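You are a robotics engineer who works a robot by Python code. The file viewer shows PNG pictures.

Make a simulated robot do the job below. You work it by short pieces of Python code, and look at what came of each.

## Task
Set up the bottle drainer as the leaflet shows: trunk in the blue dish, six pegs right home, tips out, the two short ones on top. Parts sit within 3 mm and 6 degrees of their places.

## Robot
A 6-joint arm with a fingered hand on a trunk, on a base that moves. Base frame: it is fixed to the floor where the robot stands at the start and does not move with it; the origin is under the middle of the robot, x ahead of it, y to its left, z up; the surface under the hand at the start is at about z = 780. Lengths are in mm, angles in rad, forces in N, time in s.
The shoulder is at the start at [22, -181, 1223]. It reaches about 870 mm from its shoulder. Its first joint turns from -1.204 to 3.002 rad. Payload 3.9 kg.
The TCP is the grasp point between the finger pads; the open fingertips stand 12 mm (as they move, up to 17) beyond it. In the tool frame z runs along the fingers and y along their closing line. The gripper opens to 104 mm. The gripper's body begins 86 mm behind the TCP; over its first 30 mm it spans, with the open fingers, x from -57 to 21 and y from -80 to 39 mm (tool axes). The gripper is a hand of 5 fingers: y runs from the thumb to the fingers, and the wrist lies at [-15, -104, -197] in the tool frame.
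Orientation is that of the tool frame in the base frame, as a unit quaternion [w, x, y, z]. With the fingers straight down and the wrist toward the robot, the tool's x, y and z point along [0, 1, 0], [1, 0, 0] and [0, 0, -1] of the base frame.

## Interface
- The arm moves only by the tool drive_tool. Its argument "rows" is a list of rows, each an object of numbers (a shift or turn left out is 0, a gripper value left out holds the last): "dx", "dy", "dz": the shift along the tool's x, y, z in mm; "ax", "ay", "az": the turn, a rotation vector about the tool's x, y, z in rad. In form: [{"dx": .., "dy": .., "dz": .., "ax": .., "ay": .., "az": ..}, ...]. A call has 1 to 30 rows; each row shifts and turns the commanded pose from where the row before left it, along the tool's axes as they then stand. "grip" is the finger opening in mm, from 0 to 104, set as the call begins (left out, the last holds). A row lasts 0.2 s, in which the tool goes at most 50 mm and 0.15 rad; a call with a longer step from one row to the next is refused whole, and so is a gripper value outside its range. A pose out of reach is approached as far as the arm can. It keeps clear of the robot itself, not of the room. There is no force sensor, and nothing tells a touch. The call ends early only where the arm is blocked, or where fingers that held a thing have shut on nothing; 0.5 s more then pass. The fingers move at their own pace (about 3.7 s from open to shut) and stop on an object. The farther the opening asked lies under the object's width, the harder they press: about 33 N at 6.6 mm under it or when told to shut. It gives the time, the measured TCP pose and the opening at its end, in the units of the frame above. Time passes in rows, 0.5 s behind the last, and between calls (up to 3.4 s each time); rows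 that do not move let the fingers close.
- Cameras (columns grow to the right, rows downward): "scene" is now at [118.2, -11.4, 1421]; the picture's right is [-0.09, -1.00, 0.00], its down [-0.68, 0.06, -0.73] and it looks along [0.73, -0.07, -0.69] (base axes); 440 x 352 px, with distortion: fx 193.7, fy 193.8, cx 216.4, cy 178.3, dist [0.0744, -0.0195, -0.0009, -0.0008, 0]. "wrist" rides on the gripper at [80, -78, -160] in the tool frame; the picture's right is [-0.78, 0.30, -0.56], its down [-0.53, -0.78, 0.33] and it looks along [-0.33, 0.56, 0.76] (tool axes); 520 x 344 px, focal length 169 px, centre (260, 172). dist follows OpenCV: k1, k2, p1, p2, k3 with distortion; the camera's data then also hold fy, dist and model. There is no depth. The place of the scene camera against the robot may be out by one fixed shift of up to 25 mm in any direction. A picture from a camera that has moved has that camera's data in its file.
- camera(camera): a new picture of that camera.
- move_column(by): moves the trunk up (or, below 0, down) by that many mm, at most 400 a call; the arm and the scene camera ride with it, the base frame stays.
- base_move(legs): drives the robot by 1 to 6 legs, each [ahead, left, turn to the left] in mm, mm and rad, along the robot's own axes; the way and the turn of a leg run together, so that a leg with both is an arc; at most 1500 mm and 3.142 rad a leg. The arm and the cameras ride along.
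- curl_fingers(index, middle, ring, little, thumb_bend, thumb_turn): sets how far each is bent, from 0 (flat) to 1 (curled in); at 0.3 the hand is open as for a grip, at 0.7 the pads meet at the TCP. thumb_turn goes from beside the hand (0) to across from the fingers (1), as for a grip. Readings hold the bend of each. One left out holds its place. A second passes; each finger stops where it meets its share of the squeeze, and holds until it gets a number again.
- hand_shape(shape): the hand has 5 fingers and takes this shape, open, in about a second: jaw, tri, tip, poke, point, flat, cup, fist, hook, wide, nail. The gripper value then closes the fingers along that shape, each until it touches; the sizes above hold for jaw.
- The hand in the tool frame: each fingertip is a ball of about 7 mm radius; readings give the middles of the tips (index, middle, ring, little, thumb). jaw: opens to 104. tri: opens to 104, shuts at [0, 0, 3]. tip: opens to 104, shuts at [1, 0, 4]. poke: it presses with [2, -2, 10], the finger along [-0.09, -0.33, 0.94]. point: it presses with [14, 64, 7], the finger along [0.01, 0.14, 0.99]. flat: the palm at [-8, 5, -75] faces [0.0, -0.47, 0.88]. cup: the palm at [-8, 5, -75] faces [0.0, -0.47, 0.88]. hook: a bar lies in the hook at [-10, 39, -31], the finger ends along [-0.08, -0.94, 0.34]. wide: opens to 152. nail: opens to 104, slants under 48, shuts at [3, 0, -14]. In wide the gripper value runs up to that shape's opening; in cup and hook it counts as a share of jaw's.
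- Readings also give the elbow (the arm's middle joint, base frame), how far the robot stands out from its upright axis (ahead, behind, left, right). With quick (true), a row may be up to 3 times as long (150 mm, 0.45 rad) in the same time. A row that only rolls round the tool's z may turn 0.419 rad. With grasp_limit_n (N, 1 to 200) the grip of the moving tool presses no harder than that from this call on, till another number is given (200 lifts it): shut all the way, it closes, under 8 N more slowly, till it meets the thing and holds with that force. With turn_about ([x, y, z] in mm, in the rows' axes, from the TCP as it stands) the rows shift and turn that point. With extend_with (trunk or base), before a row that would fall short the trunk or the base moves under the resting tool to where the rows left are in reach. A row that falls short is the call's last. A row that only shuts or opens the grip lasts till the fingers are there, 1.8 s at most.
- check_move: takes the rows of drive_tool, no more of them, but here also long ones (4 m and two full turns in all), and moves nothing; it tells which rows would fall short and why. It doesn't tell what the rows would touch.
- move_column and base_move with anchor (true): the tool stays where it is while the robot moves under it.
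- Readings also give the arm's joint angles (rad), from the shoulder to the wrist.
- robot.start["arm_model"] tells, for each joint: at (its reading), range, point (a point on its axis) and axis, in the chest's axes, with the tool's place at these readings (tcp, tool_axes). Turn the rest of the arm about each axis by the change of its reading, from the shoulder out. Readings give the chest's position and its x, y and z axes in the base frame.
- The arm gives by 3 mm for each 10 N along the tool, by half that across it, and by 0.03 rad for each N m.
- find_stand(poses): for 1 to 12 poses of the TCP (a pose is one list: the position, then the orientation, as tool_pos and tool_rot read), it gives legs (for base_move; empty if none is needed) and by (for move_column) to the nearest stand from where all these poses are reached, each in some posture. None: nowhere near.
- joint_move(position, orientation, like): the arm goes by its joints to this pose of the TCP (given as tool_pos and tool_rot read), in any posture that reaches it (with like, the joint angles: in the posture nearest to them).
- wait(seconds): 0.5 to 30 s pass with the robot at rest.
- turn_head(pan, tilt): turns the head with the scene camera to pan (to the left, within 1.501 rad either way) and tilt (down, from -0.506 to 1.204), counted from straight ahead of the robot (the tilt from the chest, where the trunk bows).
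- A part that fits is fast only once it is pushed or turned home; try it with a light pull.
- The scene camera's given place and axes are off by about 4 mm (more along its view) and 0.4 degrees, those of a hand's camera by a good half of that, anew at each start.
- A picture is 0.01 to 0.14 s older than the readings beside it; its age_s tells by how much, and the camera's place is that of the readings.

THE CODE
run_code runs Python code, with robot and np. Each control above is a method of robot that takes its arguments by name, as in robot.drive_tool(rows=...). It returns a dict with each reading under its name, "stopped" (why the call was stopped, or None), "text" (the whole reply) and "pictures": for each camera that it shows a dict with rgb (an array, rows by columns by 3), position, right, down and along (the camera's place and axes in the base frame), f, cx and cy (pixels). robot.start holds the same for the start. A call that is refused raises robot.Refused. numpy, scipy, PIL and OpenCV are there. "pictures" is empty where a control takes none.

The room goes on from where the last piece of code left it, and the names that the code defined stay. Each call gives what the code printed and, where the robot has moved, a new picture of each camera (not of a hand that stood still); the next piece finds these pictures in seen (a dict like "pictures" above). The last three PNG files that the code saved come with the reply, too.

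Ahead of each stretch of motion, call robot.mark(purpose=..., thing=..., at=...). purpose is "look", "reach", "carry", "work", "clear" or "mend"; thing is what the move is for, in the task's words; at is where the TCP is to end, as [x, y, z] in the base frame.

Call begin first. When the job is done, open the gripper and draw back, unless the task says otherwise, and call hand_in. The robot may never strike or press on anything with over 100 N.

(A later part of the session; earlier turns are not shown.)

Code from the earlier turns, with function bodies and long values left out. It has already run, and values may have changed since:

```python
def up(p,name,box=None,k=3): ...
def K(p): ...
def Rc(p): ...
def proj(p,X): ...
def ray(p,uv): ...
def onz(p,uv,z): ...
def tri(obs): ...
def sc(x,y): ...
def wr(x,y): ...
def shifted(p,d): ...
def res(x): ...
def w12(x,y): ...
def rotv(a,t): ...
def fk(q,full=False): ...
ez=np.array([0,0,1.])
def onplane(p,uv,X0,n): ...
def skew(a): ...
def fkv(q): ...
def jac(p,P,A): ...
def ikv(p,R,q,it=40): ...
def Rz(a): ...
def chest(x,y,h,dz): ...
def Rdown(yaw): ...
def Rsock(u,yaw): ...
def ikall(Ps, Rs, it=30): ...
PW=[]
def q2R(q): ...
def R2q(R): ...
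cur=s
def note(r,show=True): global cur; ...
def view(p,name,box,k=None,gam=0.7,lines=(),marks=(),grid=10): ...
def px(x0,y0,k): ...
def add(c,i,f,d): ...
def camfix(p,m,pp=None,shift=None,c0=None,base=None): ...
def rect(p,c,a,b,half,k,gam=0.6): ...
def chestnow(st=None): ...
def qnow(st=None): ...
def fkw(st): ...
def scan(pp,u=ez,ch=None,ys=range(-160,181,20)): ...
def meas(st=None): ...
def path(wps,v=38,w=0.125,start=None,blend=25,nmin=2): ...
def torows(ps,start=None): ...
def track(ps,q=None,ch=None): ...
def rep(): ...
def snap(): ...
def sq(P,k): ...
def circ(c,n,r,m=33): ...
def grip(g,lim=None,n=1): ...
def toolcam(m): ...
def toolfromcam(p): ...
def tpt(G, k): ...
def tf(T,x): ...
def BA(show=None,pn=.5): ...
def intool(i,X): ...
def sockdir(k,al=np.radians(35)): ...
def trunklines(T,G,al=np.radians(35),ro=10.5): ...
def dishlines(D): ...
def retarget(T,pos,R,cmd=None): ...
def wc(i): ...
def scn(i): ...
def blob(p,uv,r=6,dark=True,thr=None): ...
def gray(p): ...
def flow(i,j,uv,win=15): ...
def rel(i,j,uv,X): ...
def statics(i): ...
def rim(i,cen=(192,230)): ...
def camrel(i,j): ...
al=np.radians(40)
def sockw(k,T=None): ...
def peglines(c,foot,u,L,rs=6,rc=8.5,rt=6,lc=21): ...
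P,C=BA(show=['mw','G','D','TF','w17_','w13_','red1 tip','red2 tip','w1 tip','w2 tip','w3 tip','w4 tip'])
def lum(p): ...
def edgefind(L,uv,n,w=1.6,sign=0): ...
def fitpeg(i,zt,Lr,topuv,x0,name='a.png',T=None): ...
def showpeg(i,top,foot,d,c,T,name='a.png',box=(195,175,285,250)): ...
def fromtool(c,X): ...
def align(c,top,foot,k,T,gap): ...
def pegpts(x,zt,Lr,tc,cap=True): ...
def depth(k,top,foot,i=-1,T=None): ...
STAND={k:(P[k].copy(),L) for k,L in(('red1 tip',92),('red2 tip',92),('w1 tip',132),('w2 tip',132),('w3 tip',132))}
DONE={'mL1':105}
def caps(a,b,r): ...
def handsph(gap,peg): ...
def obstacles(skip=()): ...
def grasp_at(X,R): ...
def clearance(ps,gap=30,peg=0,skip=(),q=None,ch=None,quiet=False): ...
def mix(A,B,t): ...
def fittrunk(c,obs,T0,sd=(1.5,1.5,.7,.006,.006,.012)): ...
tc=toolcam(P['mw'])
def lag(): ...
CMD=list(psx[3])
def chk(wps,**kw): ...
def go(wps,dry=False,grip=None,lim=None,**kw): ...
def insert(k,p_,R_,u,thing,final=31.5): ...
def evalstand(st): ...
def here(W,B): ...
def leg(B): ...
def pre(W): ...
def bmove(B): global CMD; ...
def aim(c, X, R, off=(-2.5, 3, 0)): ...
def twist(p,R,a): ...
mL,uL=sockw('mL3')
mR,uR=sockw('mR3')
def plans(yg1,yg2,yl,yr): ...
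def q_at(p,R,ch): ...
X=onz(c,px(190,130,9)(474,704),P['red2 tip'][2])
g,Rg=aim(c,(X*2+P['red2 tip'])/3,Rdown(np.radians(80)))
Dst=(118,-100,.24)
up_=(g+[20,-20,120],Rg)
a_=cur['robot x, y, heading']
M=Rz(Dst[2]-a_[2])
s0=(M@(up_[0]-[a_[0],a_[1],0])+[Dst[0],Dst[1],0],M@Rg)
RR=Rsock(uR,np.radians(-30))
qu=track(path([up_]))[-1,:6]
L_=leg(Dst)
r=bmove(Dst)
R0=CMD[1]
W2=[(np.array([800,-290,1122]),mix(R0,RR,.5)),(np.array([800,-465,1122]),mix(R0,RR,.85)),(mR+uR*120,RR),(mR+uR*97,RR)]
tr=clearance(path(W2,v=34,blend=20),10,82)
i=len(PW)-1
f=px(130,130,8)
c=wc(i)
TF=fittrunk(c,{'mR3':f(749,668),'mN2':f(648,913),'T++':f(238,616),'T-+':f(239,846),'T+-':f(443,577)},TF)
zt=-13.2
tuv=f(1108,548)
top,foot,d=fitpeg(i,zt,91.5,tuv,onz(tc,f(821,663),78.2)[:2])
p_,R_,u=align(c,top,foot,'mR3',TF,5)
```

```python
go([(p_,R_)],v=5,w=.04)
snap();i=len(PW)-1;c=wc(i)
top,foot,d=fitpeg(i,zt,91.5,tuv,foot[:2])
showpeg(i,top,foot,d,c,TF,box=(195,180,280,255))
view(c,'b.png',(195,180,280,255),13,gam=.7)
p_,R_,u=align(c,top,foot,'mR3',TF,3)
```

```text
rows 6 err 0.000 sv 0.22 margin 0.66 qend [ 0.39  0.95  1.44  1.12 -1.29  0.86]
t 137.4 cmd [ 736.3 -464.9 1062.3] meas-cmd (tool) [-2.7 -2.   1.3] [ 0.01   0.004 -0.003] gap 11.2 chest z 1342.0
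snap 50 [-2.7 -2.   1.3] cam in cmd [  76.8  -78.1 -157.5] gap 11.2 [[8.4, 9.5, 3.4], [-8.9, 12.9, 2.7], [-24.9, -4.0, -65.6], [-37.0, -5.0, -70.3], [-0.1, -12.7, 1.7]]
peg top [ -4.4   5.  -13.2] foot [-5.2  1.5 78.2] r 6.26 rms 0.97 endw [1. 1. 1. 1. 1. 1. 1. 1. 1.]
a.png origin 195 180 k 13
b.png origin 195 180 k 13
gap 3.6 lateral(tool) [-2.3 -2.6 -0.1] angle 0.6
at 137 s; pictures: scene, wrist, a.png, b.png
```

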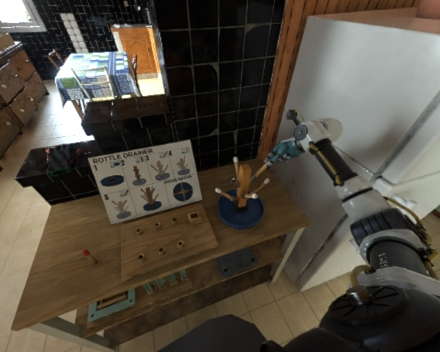

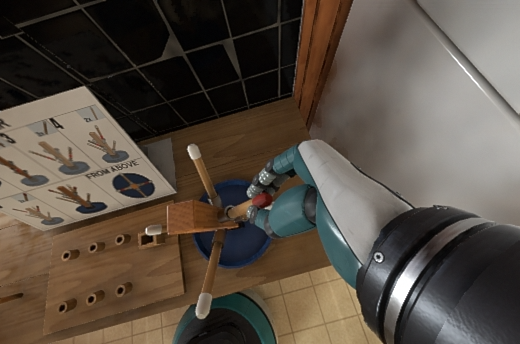

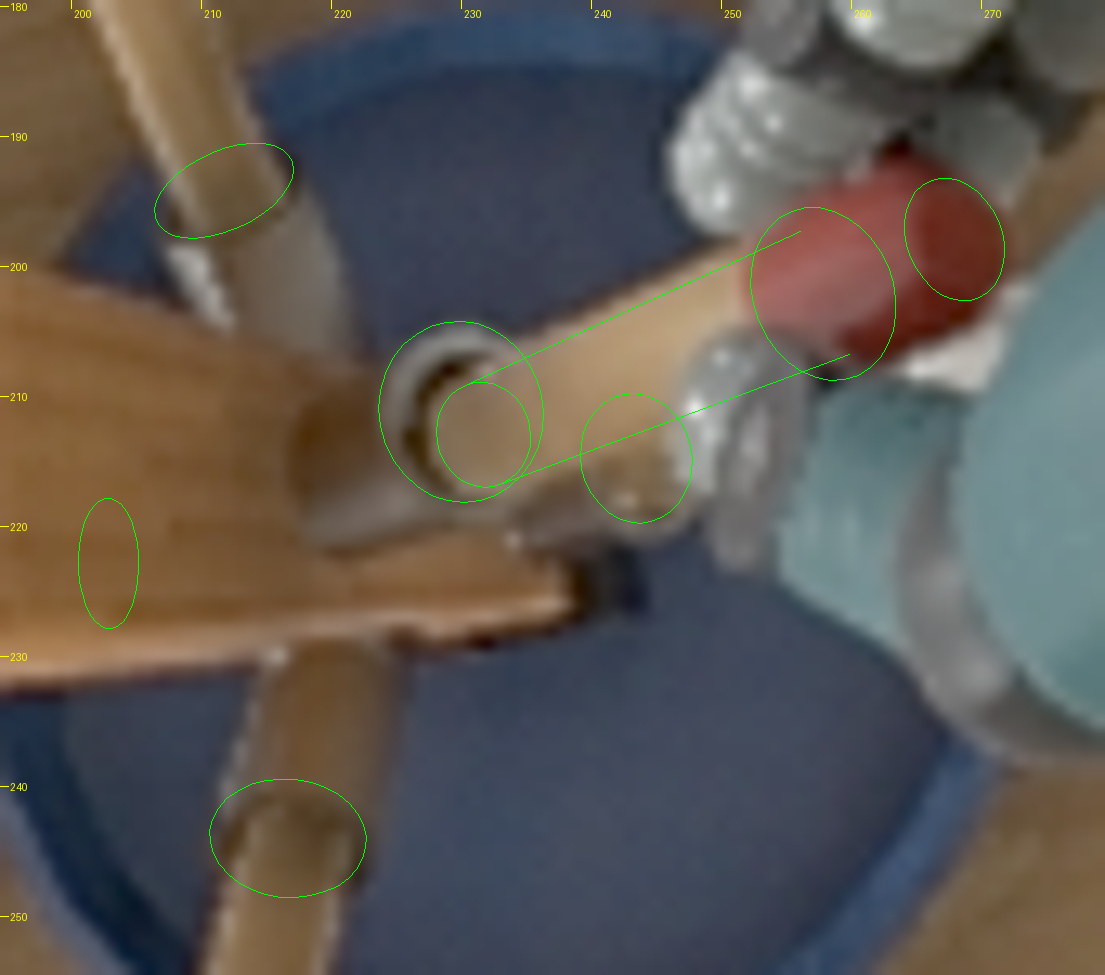

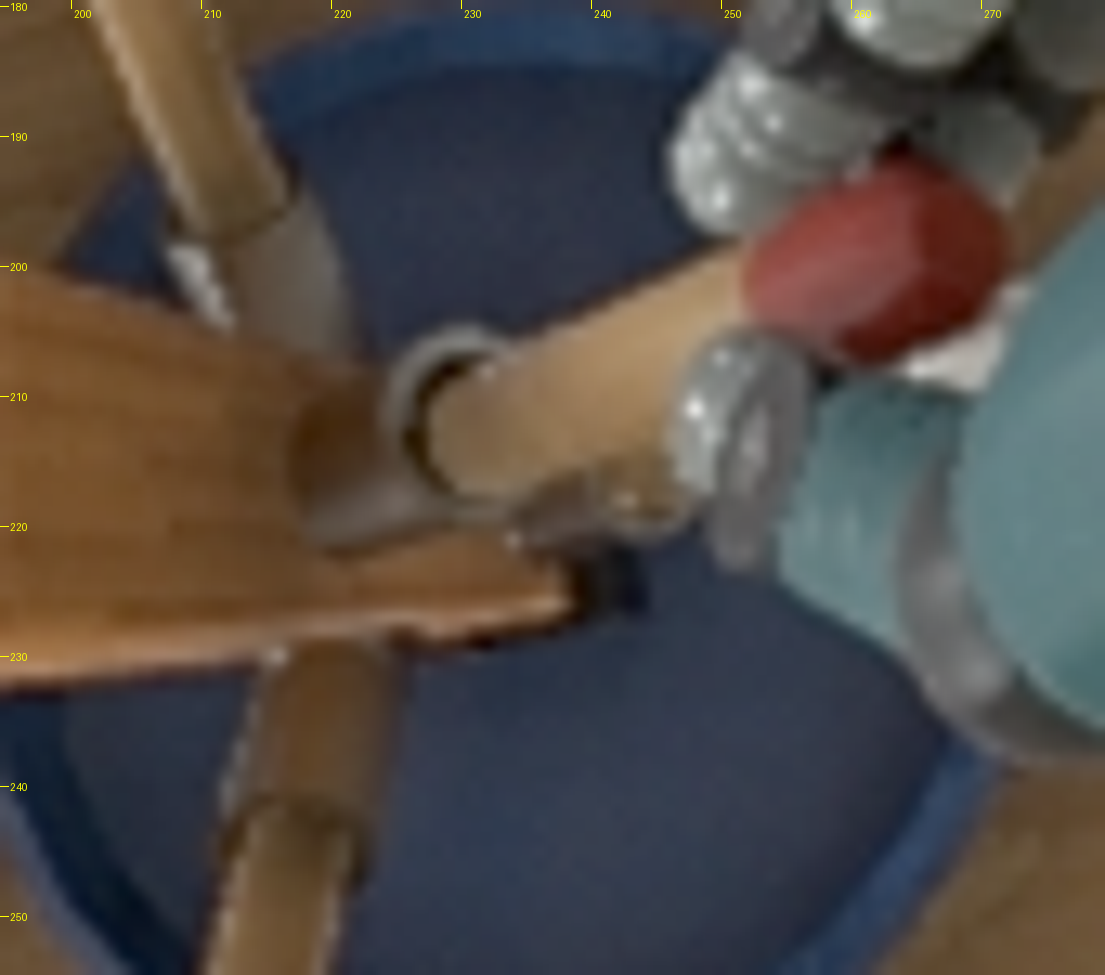

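```python
f=px(195,180,13)
TF=fittrunk(c,{'mR3':f(468,421),'mN2':f(294,843),'mF2':f(231,196),'mR1':f(642,467)},TF)
p_,R_,u=align(c,top,foot,'mR3',TF,3.5)
robot.mark(purpose='work',thing='short peg',at=(p_-u*31).tolist())
l0=lag();go([(p_,R_),(p_-u*6,R_)],v=2.5,blend=.3)
snap();depth('mR3',top,foot);print('lag',lag()-l0);i=len(PW)-1
showpeg(i,top,foot,d,wc(i),TF,box=(195,180,280,255))
```

```text
trunk [ 731.943 -369.988  823.649    0.004    0.001    0.04 ] {'mR3': [0.1, -0.06], 'mN2': [-0.13, 0.23], 'mF2': [-0.03, -0.06], 'mR1': [0.01, -0.21]}
gap 3.5 lateral(tool) [-1.1 -1.9 -0.1] angle 0.8
rows 6 err 0.000 sv 0.23 margin 0.72 qend [ 0.38  0.94  1.46  1.1  -1.28  0.88]
t 138.7 cmd [ 737.3 -460.6 1058. ] meas-cmd (tool) [-2.5 -0.4  0.1] [ 0.013  0.001 -0.   ] gap 9.9 chest z 1342.0
snap 51 [-2.5 -0.4  0.1] cam in cmd [  79.   -77.1 -158.7] gap 9.9 [[8.4, 9.5, 3.4], [-8.3, 13.1, 3.0], [-24.9, -4.0, -65.6], [-37.0, -5.0, -70.3], [-0.3, -12.3, 2.5]]
depth cmd -0.7 meas -0.5 cam 1.1
lag 1.1541023464741995
a.png origin 195 180 k 13
at 139 s; pictures: scene, wrist, a.png
```

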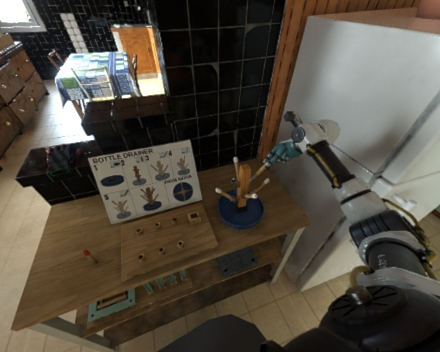

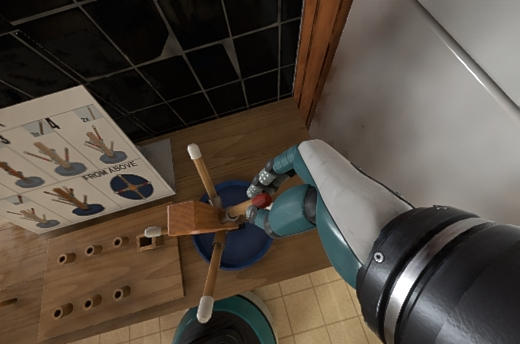

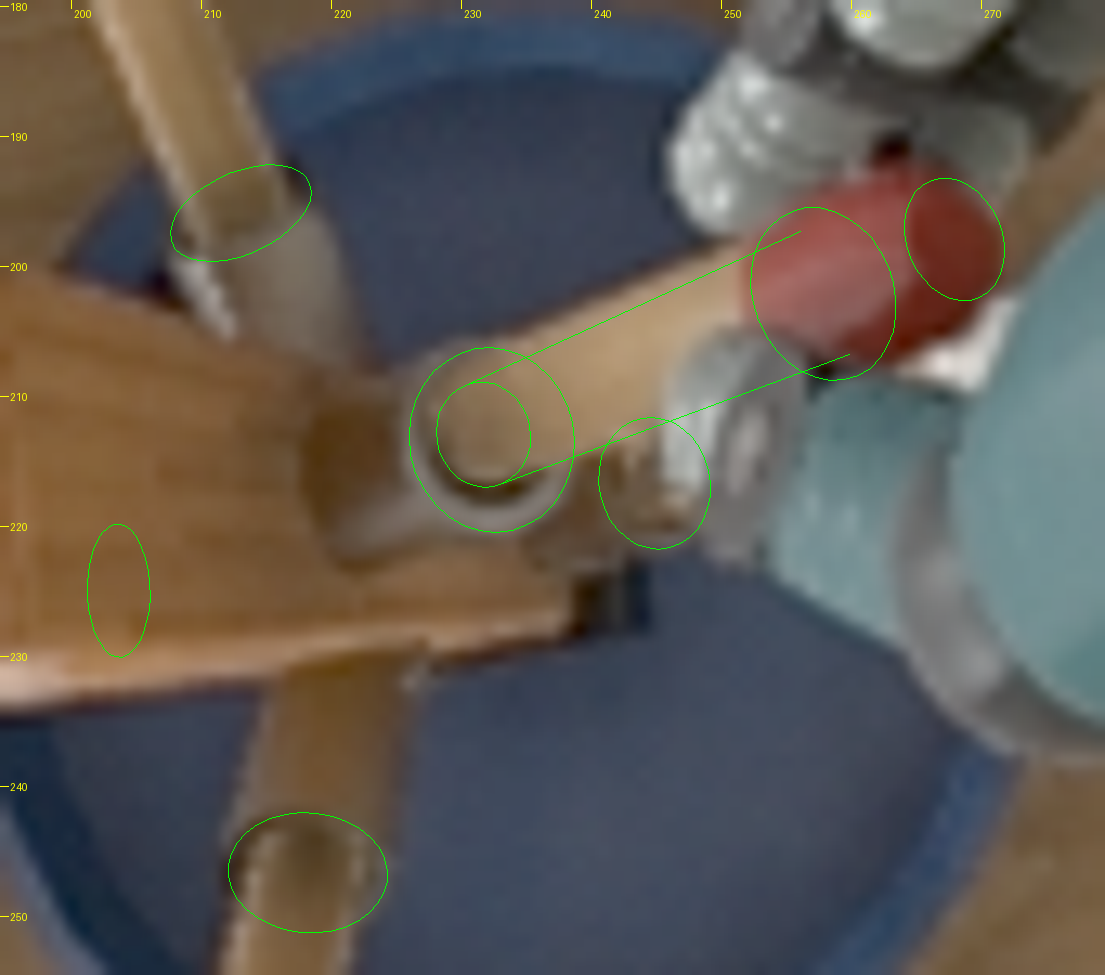

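```python
R_=CMD[1];p1=CMD[0]+R_@[-.2,-.6,0]
go([(p1-u*3.5,R_)],v=3)
print(lag()-l0)
if lag()-l0<2.6: go([(p1-u*28.5,R_)],v=7)
else: print('RESISTS')
snap();depth('mR3',top,foot);print('lag',lag()-l0);i=len(PW)-1
showpeg(i,top,foot,d,wc(i),TF,box=(195,180,280,255))
```

```text
rows 3 err 0.000 sv 0.23 margin 0.73 qend [ 0.37  0.94  1.47  1.09 -1.27  0.89]
t 139.5 cmd [ 736.6 -458.2 1055.4] meas-cmd (tool) [-3.  -1.4  1.7] [ 0.013  0.001 -0.   ] gap 9.8 chest z 1342.0
-0.41056718082092747
rows 7 err 0.000 sv 0.24 margin 0.74 qend [ 0.34  0.89  1.49  1.04 -1.25  0.9 ]
t 141.9 cmd [ 735.9 -442.1 1036.3] meas-cmd (tool) [-1.8 -0.6  1.8] [ 0.013  0.001 -0.   ] gap 9.8 chest z 1342.0
snap 52 [-1.8 -0.6  1.8] cam in cmd [  78.   -78.6 -158.4] gap 9.8 [[8.4, 9.5, 3.4], [-8.3, 13.1, 3.0], [-24.9, -4.0, -65.6], [-37.0, -5.0, -70.3], [-0.3, -12.3, 2.5]]
depth cmd 27.8 meas 29.7 cam 30.0
lag -0.5677013438428749
a.png origin 195 180 k 13
at 142 s; pictures: scene, wrist, a.png
```

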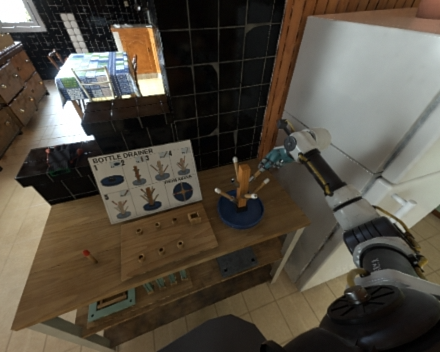

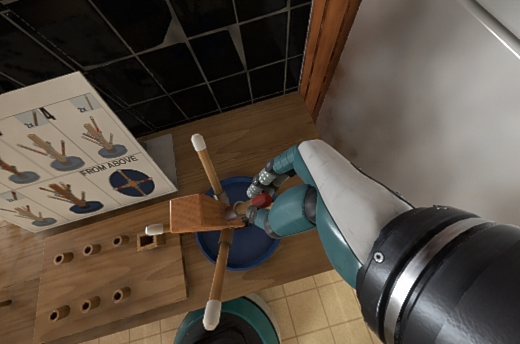

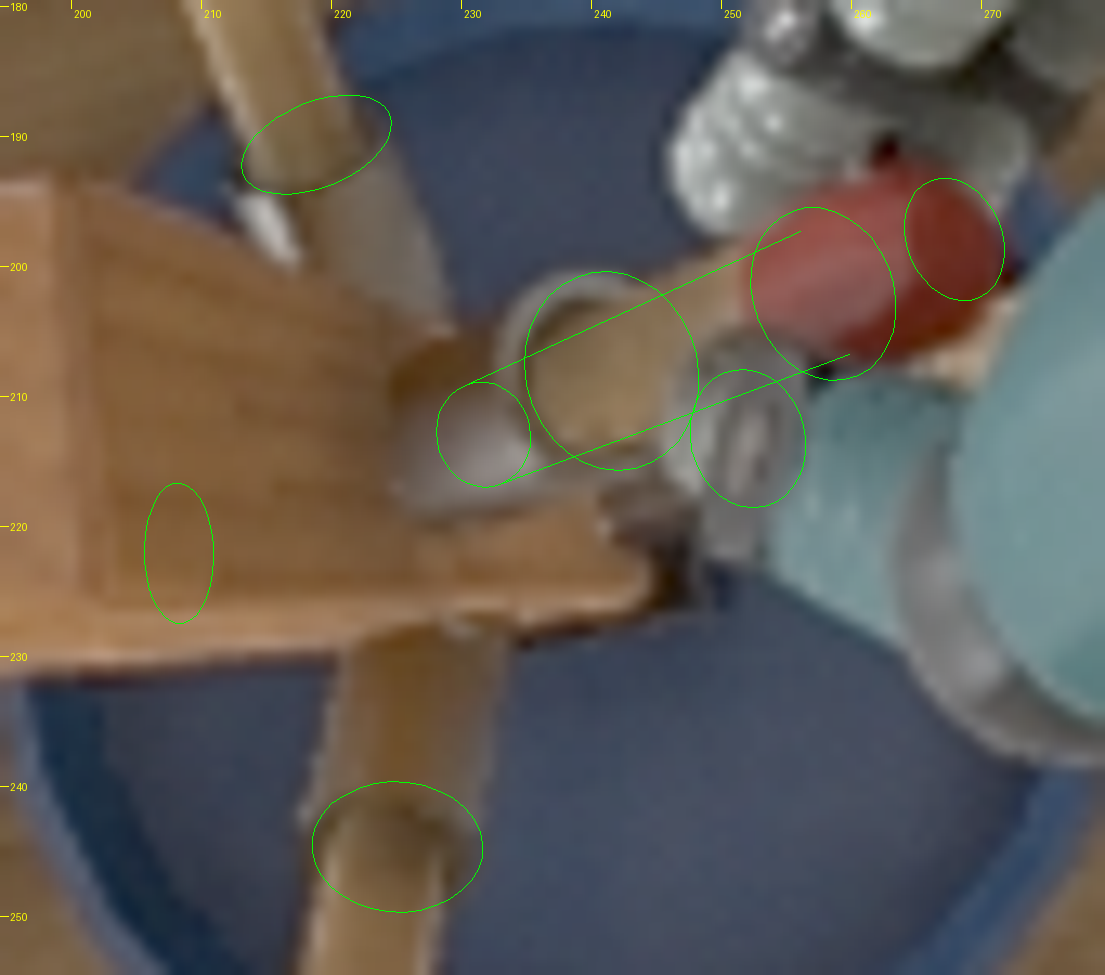

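```python
go([(CMD[0]-u*2.5,CMD[1])],v=4)
snap();depth('mR3',top,foot);print('lag',lag()-l0);i=len(PW)-1
print(flow(i-1,i,[(171,198),(172,232),(198,142),(213,313),(266,198),(236,207)],11).round(2).tolist(),rel(i-1,i,*statics(i-1)))
DONE['mR3']=65
Cst=(70,90,.5);Rg=Rdown(np.radians(65));g=P['red1 tip'].copy();RL=Rsock(uL,np.radians(0));R0=CMD[1]
hov=here([(g+[0,0,75],Rg)],Cst)[0];print(hov[0],leg(Cst))
W0_=[(CMD[0]+uR*48,R0),(np.array([760,-440,1125]),mix(R0,hov[1],.25)),(np.array([755,-300,1115]),mix(R0,hov[1],.6)),hov]
tr0=clearance(path(W0_,v=38,blend=20))
W2=[(g+[0,0,55],Rg),(np.array([690,100,985]),mix(Rg,RL,.2)),(mL+uL*120,RL),(mL+uL*96,RL)]
tr=clearance(path([(g,Rg)]+W2,v=36,blend=20,start=(g+[0,0,75],Rg)),10,82,['red1 tip'],q=tr0[-1,:6],ch=chest(*Cst,0));print(tr[::3].round(2))
pre(W0_+here([(g,Rg)]+W2+[(mL+uL*46,RL)],Cst))
```

```text
rows 2 err 0.000 sv 0.26 margin 0.76 qend [ 0.34  0.88  1.49  1.04 -1.25  0.9 ]
t 142.7 cmd [ 735.9 -440.5 1034.4] meas-cmd (tool) [-1.4 -0.9 -0.6] [0.007 0.002 0.001] gap 10.2 chest z 1342.7
snap 53 [-1.4 -0.9 -0.6] cam in cmd [  79.1  -78.5 -159.7] gap 10.2 [[8.4, 9.5, 3.4], [-8.7, 13.0, 3.0], [-24.9, -4.0, -65.6], [-37.0, -5.0, -70.3], [1.3, -10.6, 1.9]]
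depth cmd 30.3 meas 29.8 cam 31.2
lag 1.8487725204506729
[[-0.10000000149011612, 0.3700000047683716], [-0.15000000596046448, 0.07000000029802322], [0.41999998688697815, 0.7200000286102295], [-1.590000033378601, 7.309999942779541], [0.7900000214576721, -0.550000011920929], [0.3799999952316284, 0.03999999910593033]] (array([ 0.12,  1.04, -0.4 ]), array([-0.002, -0.   , -0.   ]), np.float64(0.06), 140)
[691.942 -95.765 934.502] [22.294199131519314, 193.58798022123858, 0.264]
19 rows; err 0.000 sv 0.23 margin 0.31 maxdq 0.13 [('pegmR3', (1, 0)), ('trunk', (30, 0)), ('mR3', (40, 0)), ('pegmR1', (55, 0)), ('pegmL1', (65, 13))]
22 rows; err 0.000 sv 0.24 margin 0.31 maxdq 0.09 [('table', (-2, 2)), ('mL3', (5, 21)), ('trunk', (25, 21)), ('pegmL1', (39, 18)), ('mR3', (71, 21))]
[[ 0.46 -0.09  1.49  0.28 -1.41 -0.59  0.    0.47  0.31]
 [ 0.44 -0.08  1.38  0.3  -1.29 -0.63  0.    0.44  0.32]
 [ 0.44  0.03  1.57  0.29 -1.45 -0.52  0.    0.48  0.43]
 [ 0.45  0.22  1.66  0.32 -1.52 -0.4   0.    0.43  0.49]
 [ 0.36  0.38  1.78  0.19 -1.54 -0.22  0.    0.37  0.46]
 [ 0.29  0.57  1.81  0.09 -1.54 -0.03  0.    0.31  0.46]
 [ 0.23  0.76  1.74 -0.   -1.53  0.16  0.    0.26  0.48]
 [ 0.15  0.85  1.66 -0.01 -1.45  0.28  0.    0.24  0.56]]
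every row is in reach
at 143 s; pictures: scene, wrist
```

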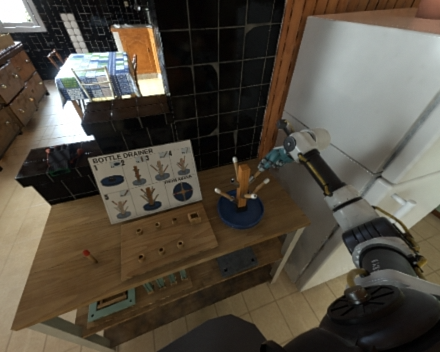

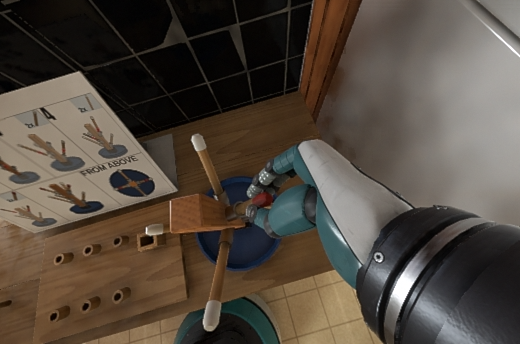

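```python
boot=onz(wc(40),(82,79),0);print('boot',boot);assert np.linalg.norm(boot[:2]-Cst[:2])>550
robot.mark(purpose='clear',thing='short peg',at=W0_[0][0].tolist())
go([(CMD[0]+uR*2,CMD[1])],v=8,nmin=1)
grip(34)
snap();iR=len(PW)-1
robot.mark(purpose='reach',thing='short peg',at=g.tolist())
go(W0_,v=38,blend=20)
r=bmove(Cst);assert not r['stopped']
snap();i=len(PW)-1;c=wc(i);Ls=[]
for k,(X,L) in STAND.items():Ls+=peglines(c,X-ez*(L-12),ez,L-1,7,8.5,5.5,21)
view(c,'a.png',(190,160,290,250),10,gam=.6,lines=Ls)
c=wc(iR);view(c,'b.png',(130,120,310,340),6,gam=.6,lines=sum([peglines(c,*sockw(k),DONE[k],7,8.5,5.5,21) for k in DONE],[]))
```

```text
boot [-198.977  727.804    0.   ]
rows 2 err 0.000 sv 0.26 margin 0.75 qend [ 0.34  0.89  1.49  1.04 -1.25  0.9 ]
t 143.2 cmd [ 735.9 -441.8 1035.9] meas-cmd (tool) [-1.7 -0.7  1.1] [0.008 0.001 0.001] gap 10.3 chest z 1342.7
None [[7.2, 23.9, 4.3], [-8.8, 24.0, 2.9], [-24.5, -7.1, -55.7], [-35.7, -8.5, -61.5], [0.0, -24.9, 2.9]]
t 144.8 cmd [ 735.9 -441.8 1035.9] meas-cmd (tool) [-2.9 -1.1  2.3] [ 0.011 -0.001  0.001] gap 35.1 chest z 1341.8
snap 54 [-2.9 -1.1  2.3] cam in cmd [  78.   -77.9 -156.9] gap 35.1 [[7.2, 23.9, 4.3], [-8.8, 24.0, 2.9], [-24.5, -7.1, -55.7], [-35.7, -8.5, -61.5], [0.0, -24.9, 2.9]]
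rows 19 err 0.000 sv 0.22 margin 0.31 qend [ 0.46 -0.09  1.51  0.27 -1.43 -0.58]
t 149.1 cmd [691.9 -95.8 934.5] meas-cmd (tool) [ 3.  -0.9  1.1] [ 0.002 -0.001 -0.002] gap 35.1 chest z 1341.8
{'stopped': None, 'time': 151.2, 'tool_pos': [618.8, 242.6, 931.8], 'tool_rot': [-0.001, 0.214, 0.977, 0.001], 'finger_gap': 35.1, 'joint angles': [0.45, -0.093, 0.0, 1.531, 0.278, -1.442, -0.578], 'robot x, y, heading': [67.3, 90.6, 0.498], 'chest position': [44.9, 75.0, 1341.5]}
t 151.2 cmd [620.4 241.3 934.5] meas-cmd (tool) [2.  0.5 2.7] [-0.002  0.002 -0.007] gap 35.1 chest z 1341.5
snap 55 [2.  0.5 2.7] cam in cmd [  81.5  -76.3 -158.3] gap 35.1 [[7.2, 23.9, 4.3], [-8.8, 24.0, 2.9], [-24.2, -8.8, -54.6], [-36.4, -8.3, -62.2], [0.0, -24.9, 2.9]]
a.png origin 190 160 k 10
b.png origin 130 120 k 6
at 151 s; pictures: scene, wrist, a.png, b.png
```

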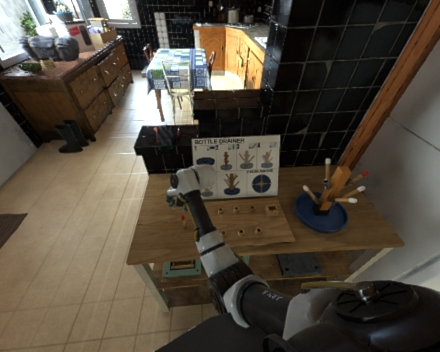

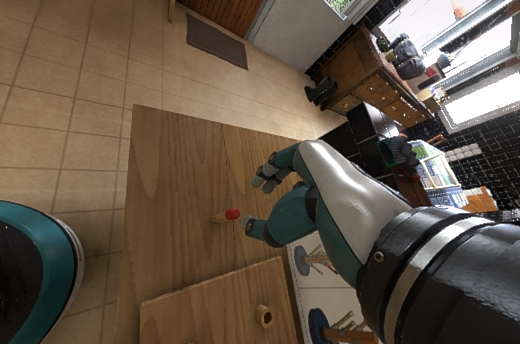

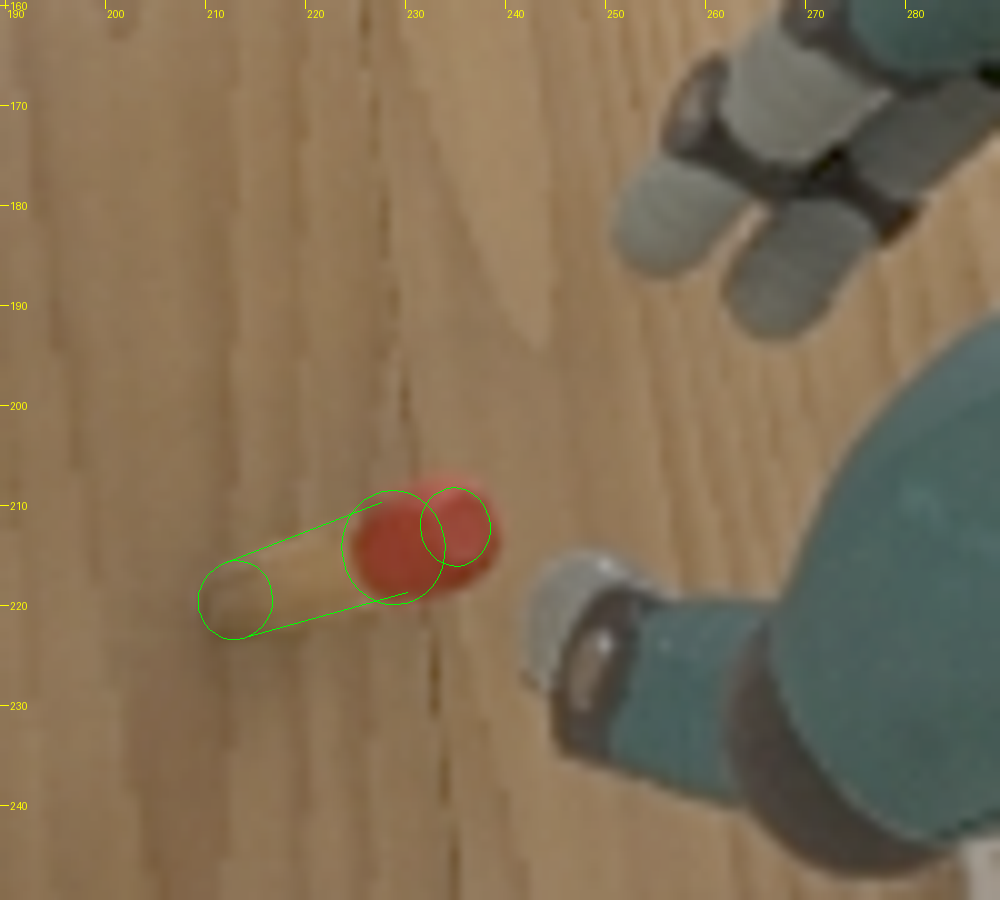

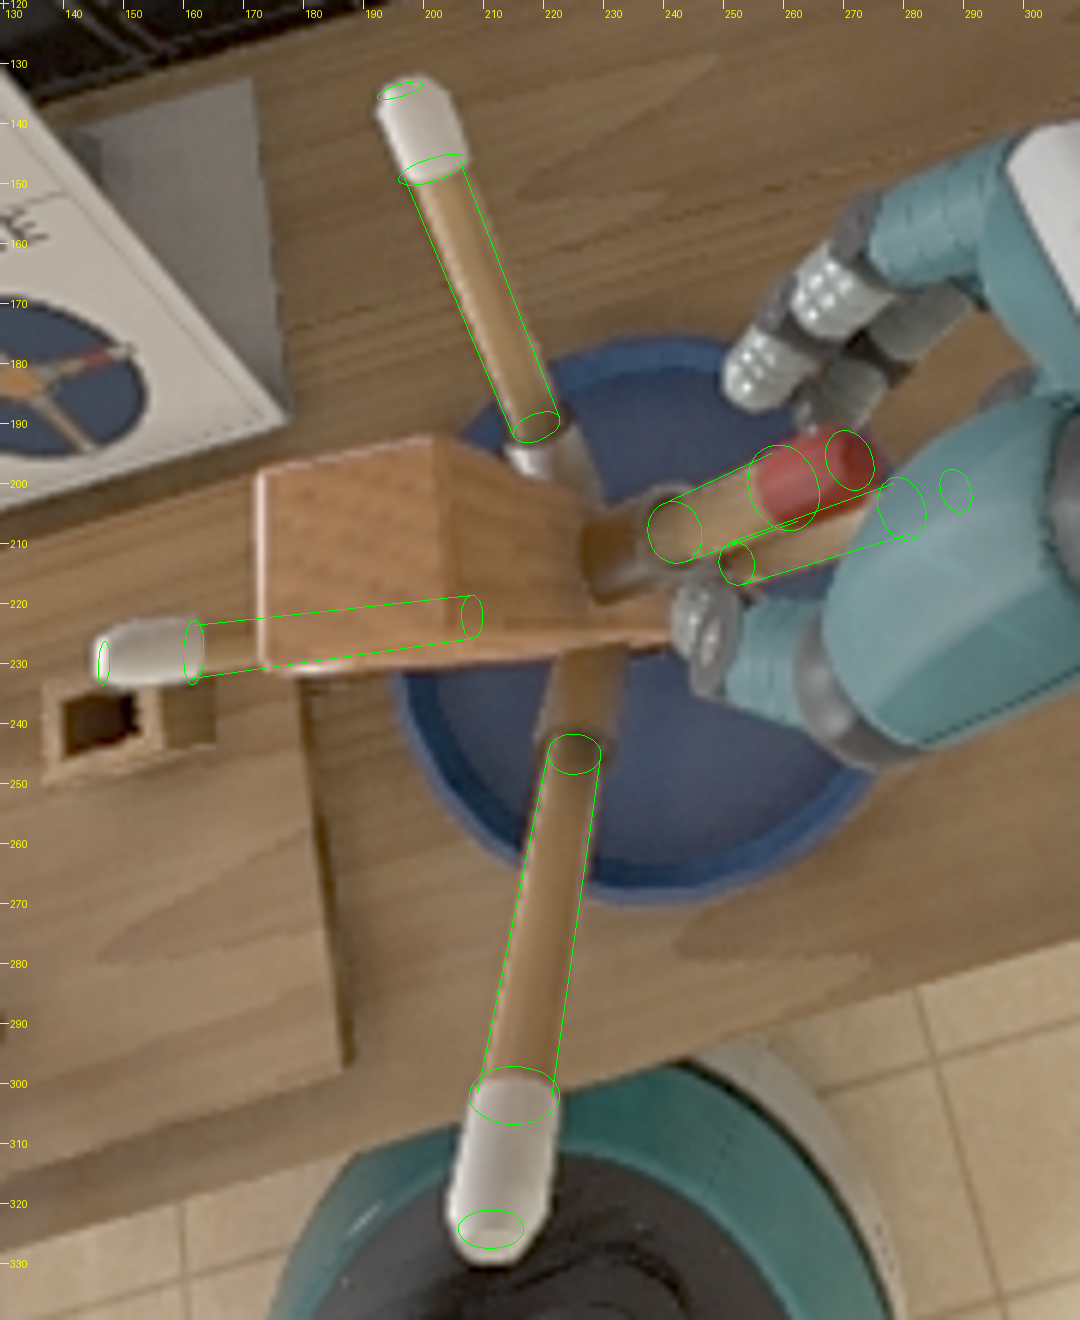

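```python
c=wc(i);X=onz(c,px(190,160,10)(424,537),P['red1 tip'][2]);print(X,P['red1 tip'])
g,Rg=aim(c,(X*2+P['red1 tip'])/3+[0,0,.5],Rdown(np.radians(65)));print(g)
go([(g+[0,0,32],Rg),(g,Rg)],v=18,blend=8,grip=29)
grip(7,13)
snap();i=len(PW)-1;iG=i;print([(meas(p['st'])[0][2],toolfromcam(p)[0][2]) for p in PW[-1:]])
view(wc(i),'a.png',(200,160,300,250),10,gam=.6)
```

```text
[622.98  241.966 859.502] [622.772 241.839 859.502]
[620.124 237.766 861.411]
rows 7 err 0.000 sv 0.43 margin 0.32 qend [ 0.42 -0.07  1.34  0.31 -1.23 -0.64]
t 153.0 cmd [620.1 237.8 861.4] meas-cmd (tool) [ 1.7 -0.4  1.7] [-0.003  0.004 -0.008] gap 28.7 chest z 1342.1
None [[8.9, 10.7, 2.4], [-7.9, 10.7, 4.8], [-24.9, -6.9, -61.5], [-35.7, -8.5, -67.8], [-0.3, -12.2, 1.8]]
t 154.6 cmd [620.1 237.8 861.4] meas-cmd (tool) [0.7 0.4 2.6] [-0.003  0.004 -0.008] gap 10.1 chest z 1342.1
snap 56 [0.7 0.4 2.6] cam in cmd [  80.7  -77.5 -157.7] gap 10.1 [[8.9, 10.7, 2.4], [-7.9, 10.7, 4.8], [-24.9, -6.9, -61.5], [-35.7, -8.5, -67.8], [-0.3, -12.2, 1.8]]
[(np.float64(858.8), np.float64(859.2896525381145))]
a.png origin 200 160 k 10
at 155 s; pictures: scene, wrist, a.png
```

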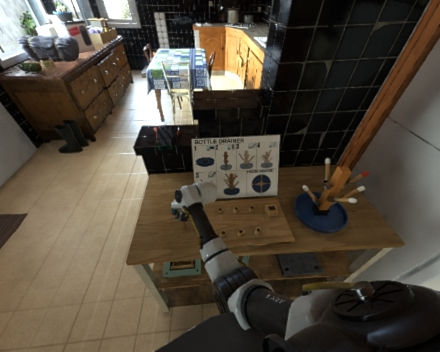

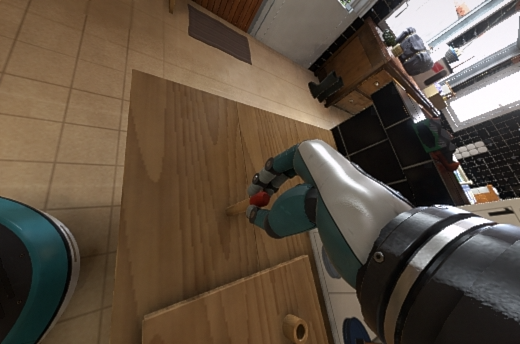

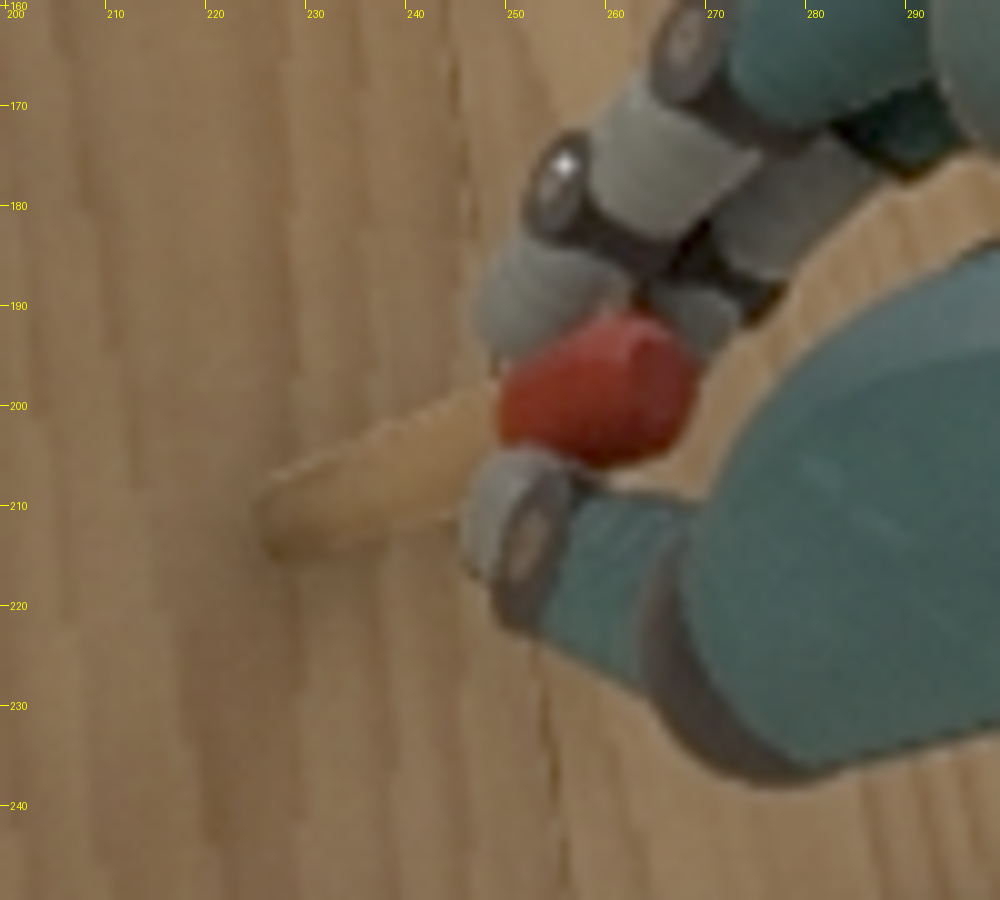

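```python
del STAND['red1 tip'];TF=np.array([732,-370.5,823.6,0,.002,.043]);mL,uL=sockw('mL3');RL=Rsock(uL,np.radians(10))
off=-RL@[-1,3,0]
W2=[(g+[0,0,55],Rg),(np.array([690,100,990]),mix(Rg,RL,.2)),(mL+uL*122+off,RL),(mL+uL*98+off,RL)]
tr=clearance(path(W2,v=36,blend=20),10,82)
robot.mark(purpose='carry',thing='short peg',at=(mL+uL*50).tolist())
go(W2,v=36,blend=20)
snap();i=len(PW)-1
view(wc(i),'a.png',(150,150,310,310),8,gam=.6)
view(wc(i),'b.png',(150,150,310,310),8,gam=.6,lines=trunklines(TF,P['G'],al))
```

```text
20 rows; err 0.000 sv 0.19 margin 0.33 maxdq 0.08 [('mL3', (8, 19)), ('trunk', (27, 19)), ('pegmL1', (41, 16)), ('table', (42, 2)), ('mR3', (73, 19))]
rows 20 err 0.000 sv 0.19 margin 0.33 qend [ 0.11  0.94  1.7   0.17 -1.45  0.17]
t 159.3 cmd [ 724.7 -262.1 1067.5] meas-cmd (tool) [2.4 3.7 2.2] [-0.006  0.001 -0.004] gap 9.9 chest z 1341.7
snap 57 [2.4 3.7 2.2] cam in cmd [  82.   -76.1 -158. ] gap 9.9 [[8.9, 11.3, 3.6], [-9.2, 11.1, 3.2], [-25.1, -4.4, -64.7], [-37.2, -5.8, -71.0], [0.2, -11.3, 2.5]]
a.png origin 150 150 k 8
b.png origin 150 150 k 8
at 159 s; pictures: scene, wrist, a.png, b.png
```

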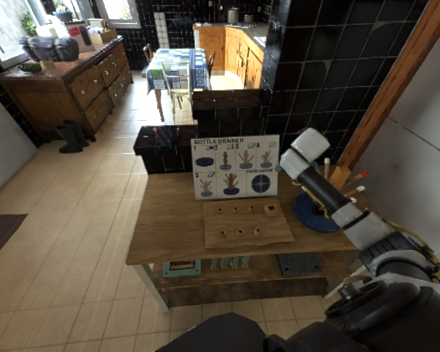

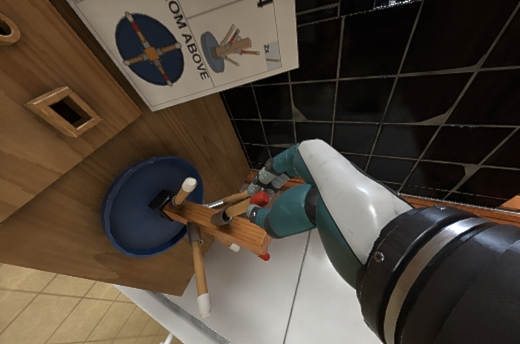

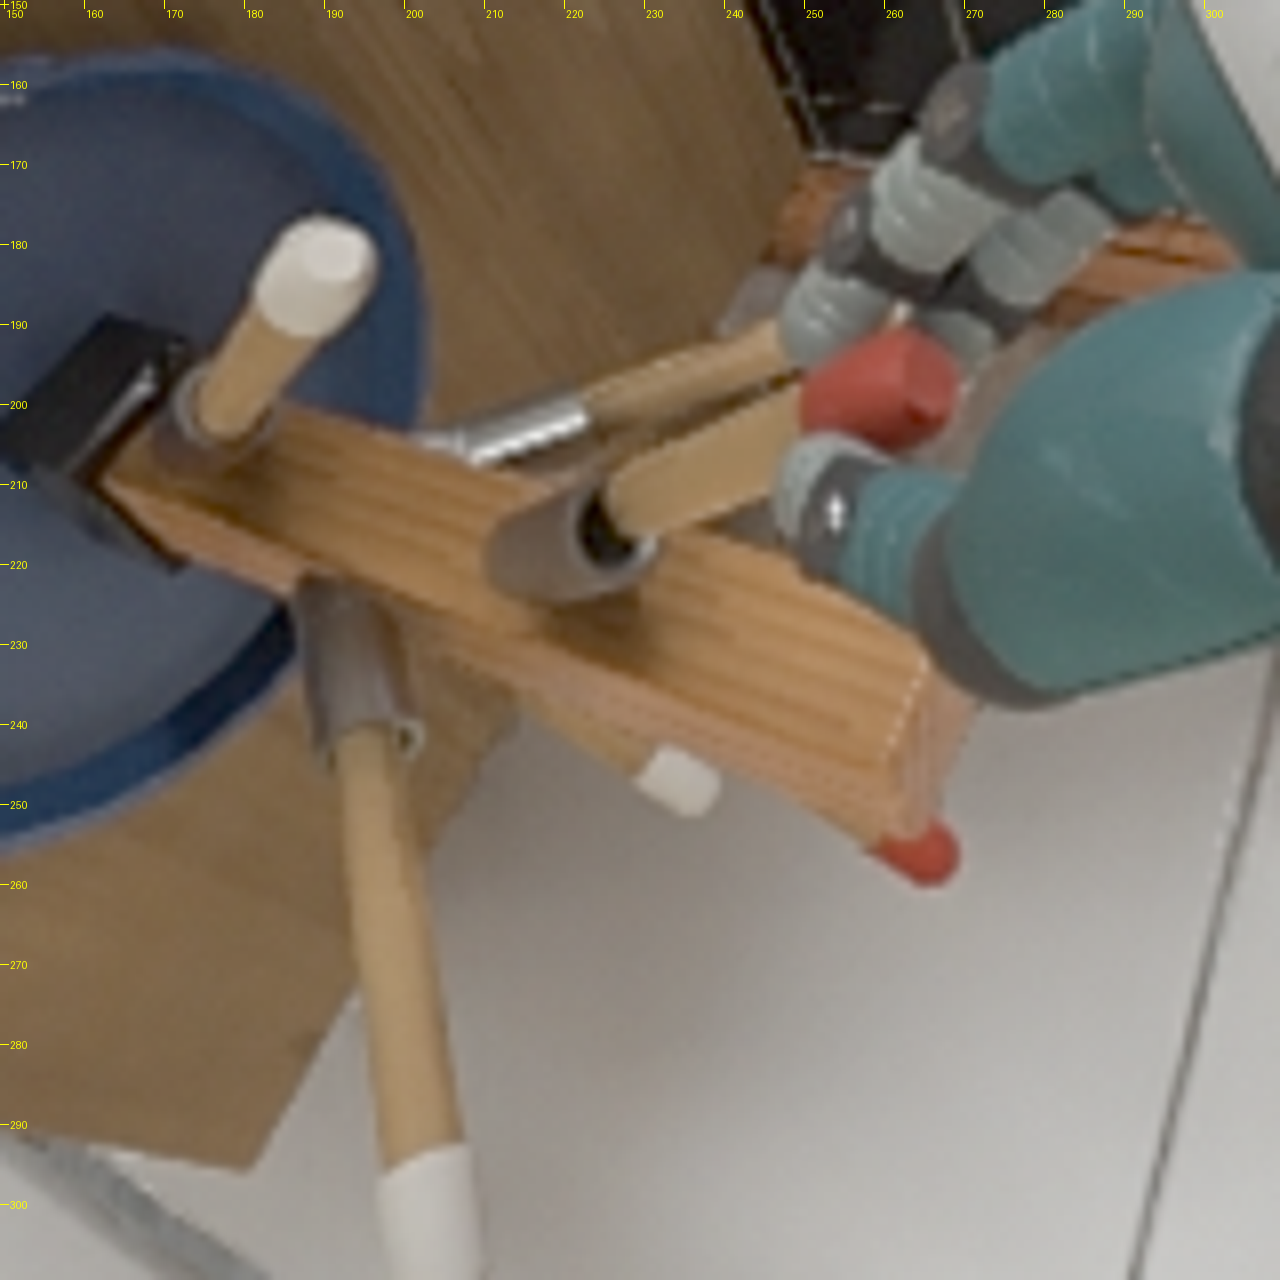

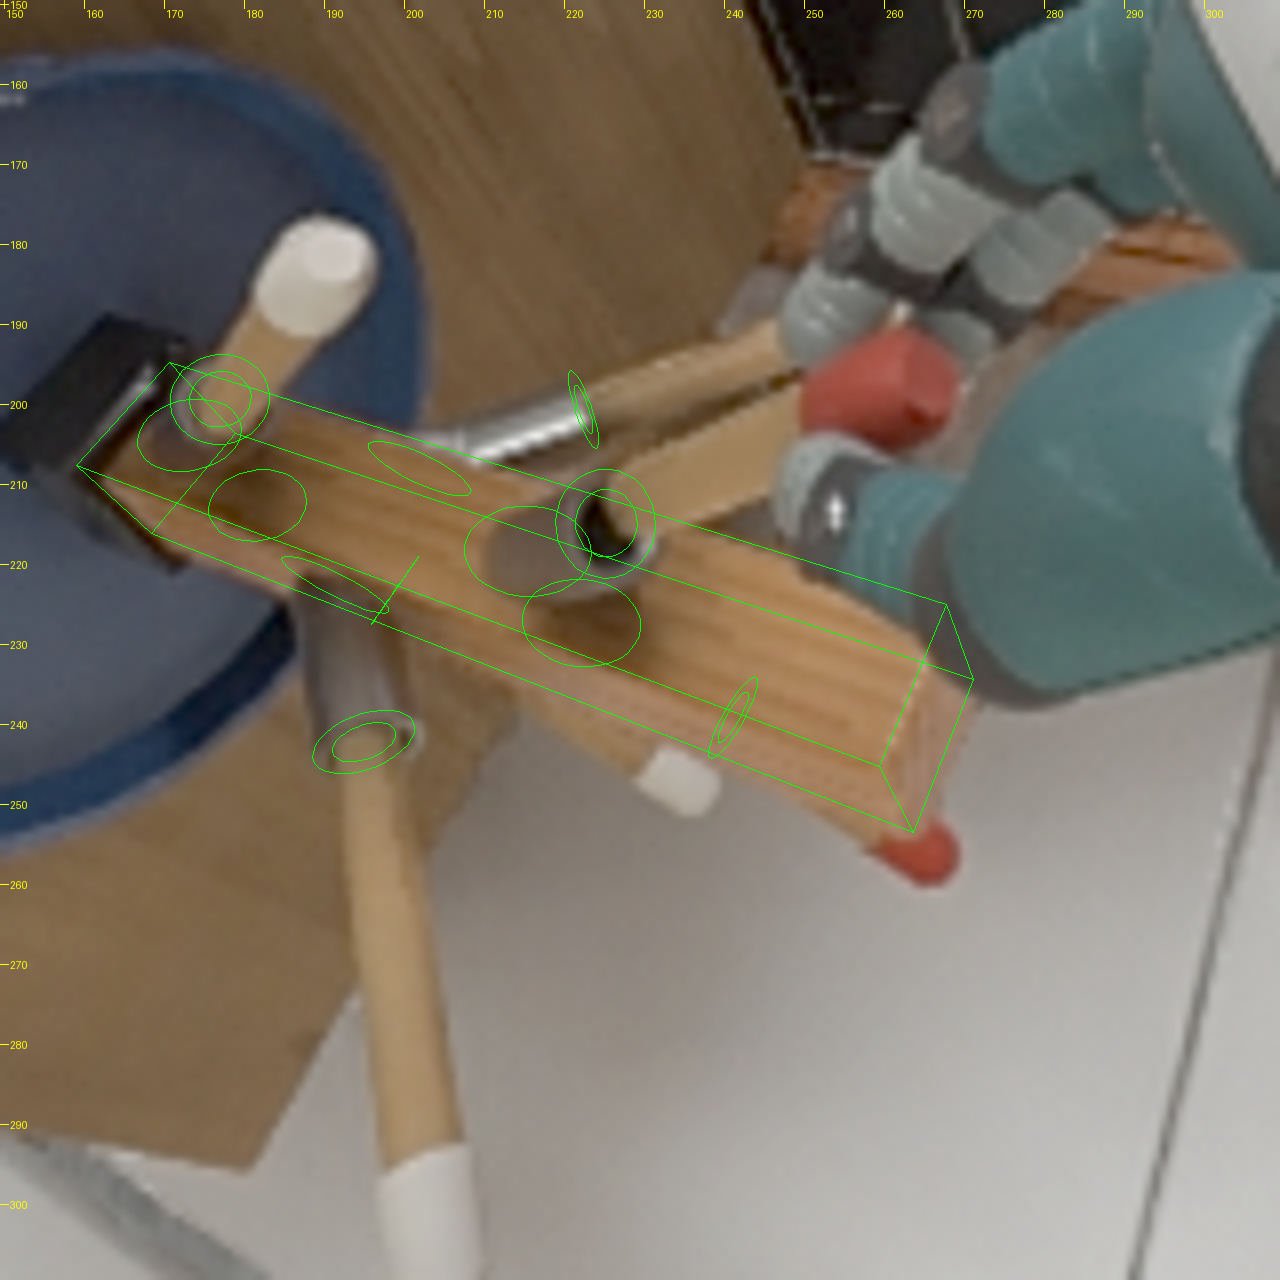

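```python
f=px(150,150,8);c=wc(i)
TF=fittrunk(c,{'mL3':f(614,528),'mL1':f(224,402),'mN2':f(371,745),'mF2':f(586,411)},TF)
zt=-11.8;tuv=f(927,377)
top,foot,d=fitpeg(i,zt,91.5,tuv,onz(tc,f(641,497),79.7)[:2])
p_,R_,u=align(c,top,foot,'mL3',TF,6)
go([(p_,R_)],v=5,w=.04)
snap();i=len(PW)-1;c=wc(i)
top,foot,d=fitpeg(i,zt,91.5,tuv,foot[:2])
showpeg(i,top,foot,d,c,TF,box=(165,180,275,255))
view(c,'b.png',(165,180,275,255),13,gam=.7)
p_,R_,u=align(c,top,foot,'mL3',TF,3)
```

```text
trunk [ 732.027 -371.123  824.011    0.006    0.005    0.048] {'mL3': [-0.16, -0.08], 'mL1': [0.1, 0.06], 'mN2': [-0.08, -0.02], 'mF2': [0.09, 0.03]}
peg top [ -1.8   5.2 -11.8] foot [-1.8  1.4 79.6] r 6.2 rms 0.43 endw [1. 1. 1. 1. 1. 1. 1. 1. 1.]
gap 17.5 lateral(tool) [ 3.2  1.5 -0. ] angle 2.3
rows 6 err 0.000 sv 0.15 margin 0.55 qend [-0.01  1.04  1.74  0.23 -1.36  0.28]
t 161.0 cmd [ 721.  -273.  1061.2] meas-cmd (tool) [2.4 1.2 1.8] [-0.006  0.001 -0.007] gap 9.6 chest z 1341.7
snap 58 [2.4 1.2 1.8] cam in cmd [  81.8  -76.6 -158.1] gap 9.6 [[8.9, 11.3, 3.6], [-9.2, 11.1, 3.2], [-25.1, -4.4, -64.7], [-37.2, -5.8, -71.0], [0.2, -11.3, 2.5]]
peg top [ -1.5   5.4 -11.8] foot [-2.5  1.1 79.6] r 6.23 rms 0.5 endw [1. 1. 1. 1. 1. 1. 1. 1. 1.]
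a.png origin 165 180 k 13
b.png origin 165 180 k 13
gap 6.2 lateral(tool) [-0.7 -0.3 -0. ] angle 0.6
at 161 s; pictures: scene, wrist, a.png, b.png
```

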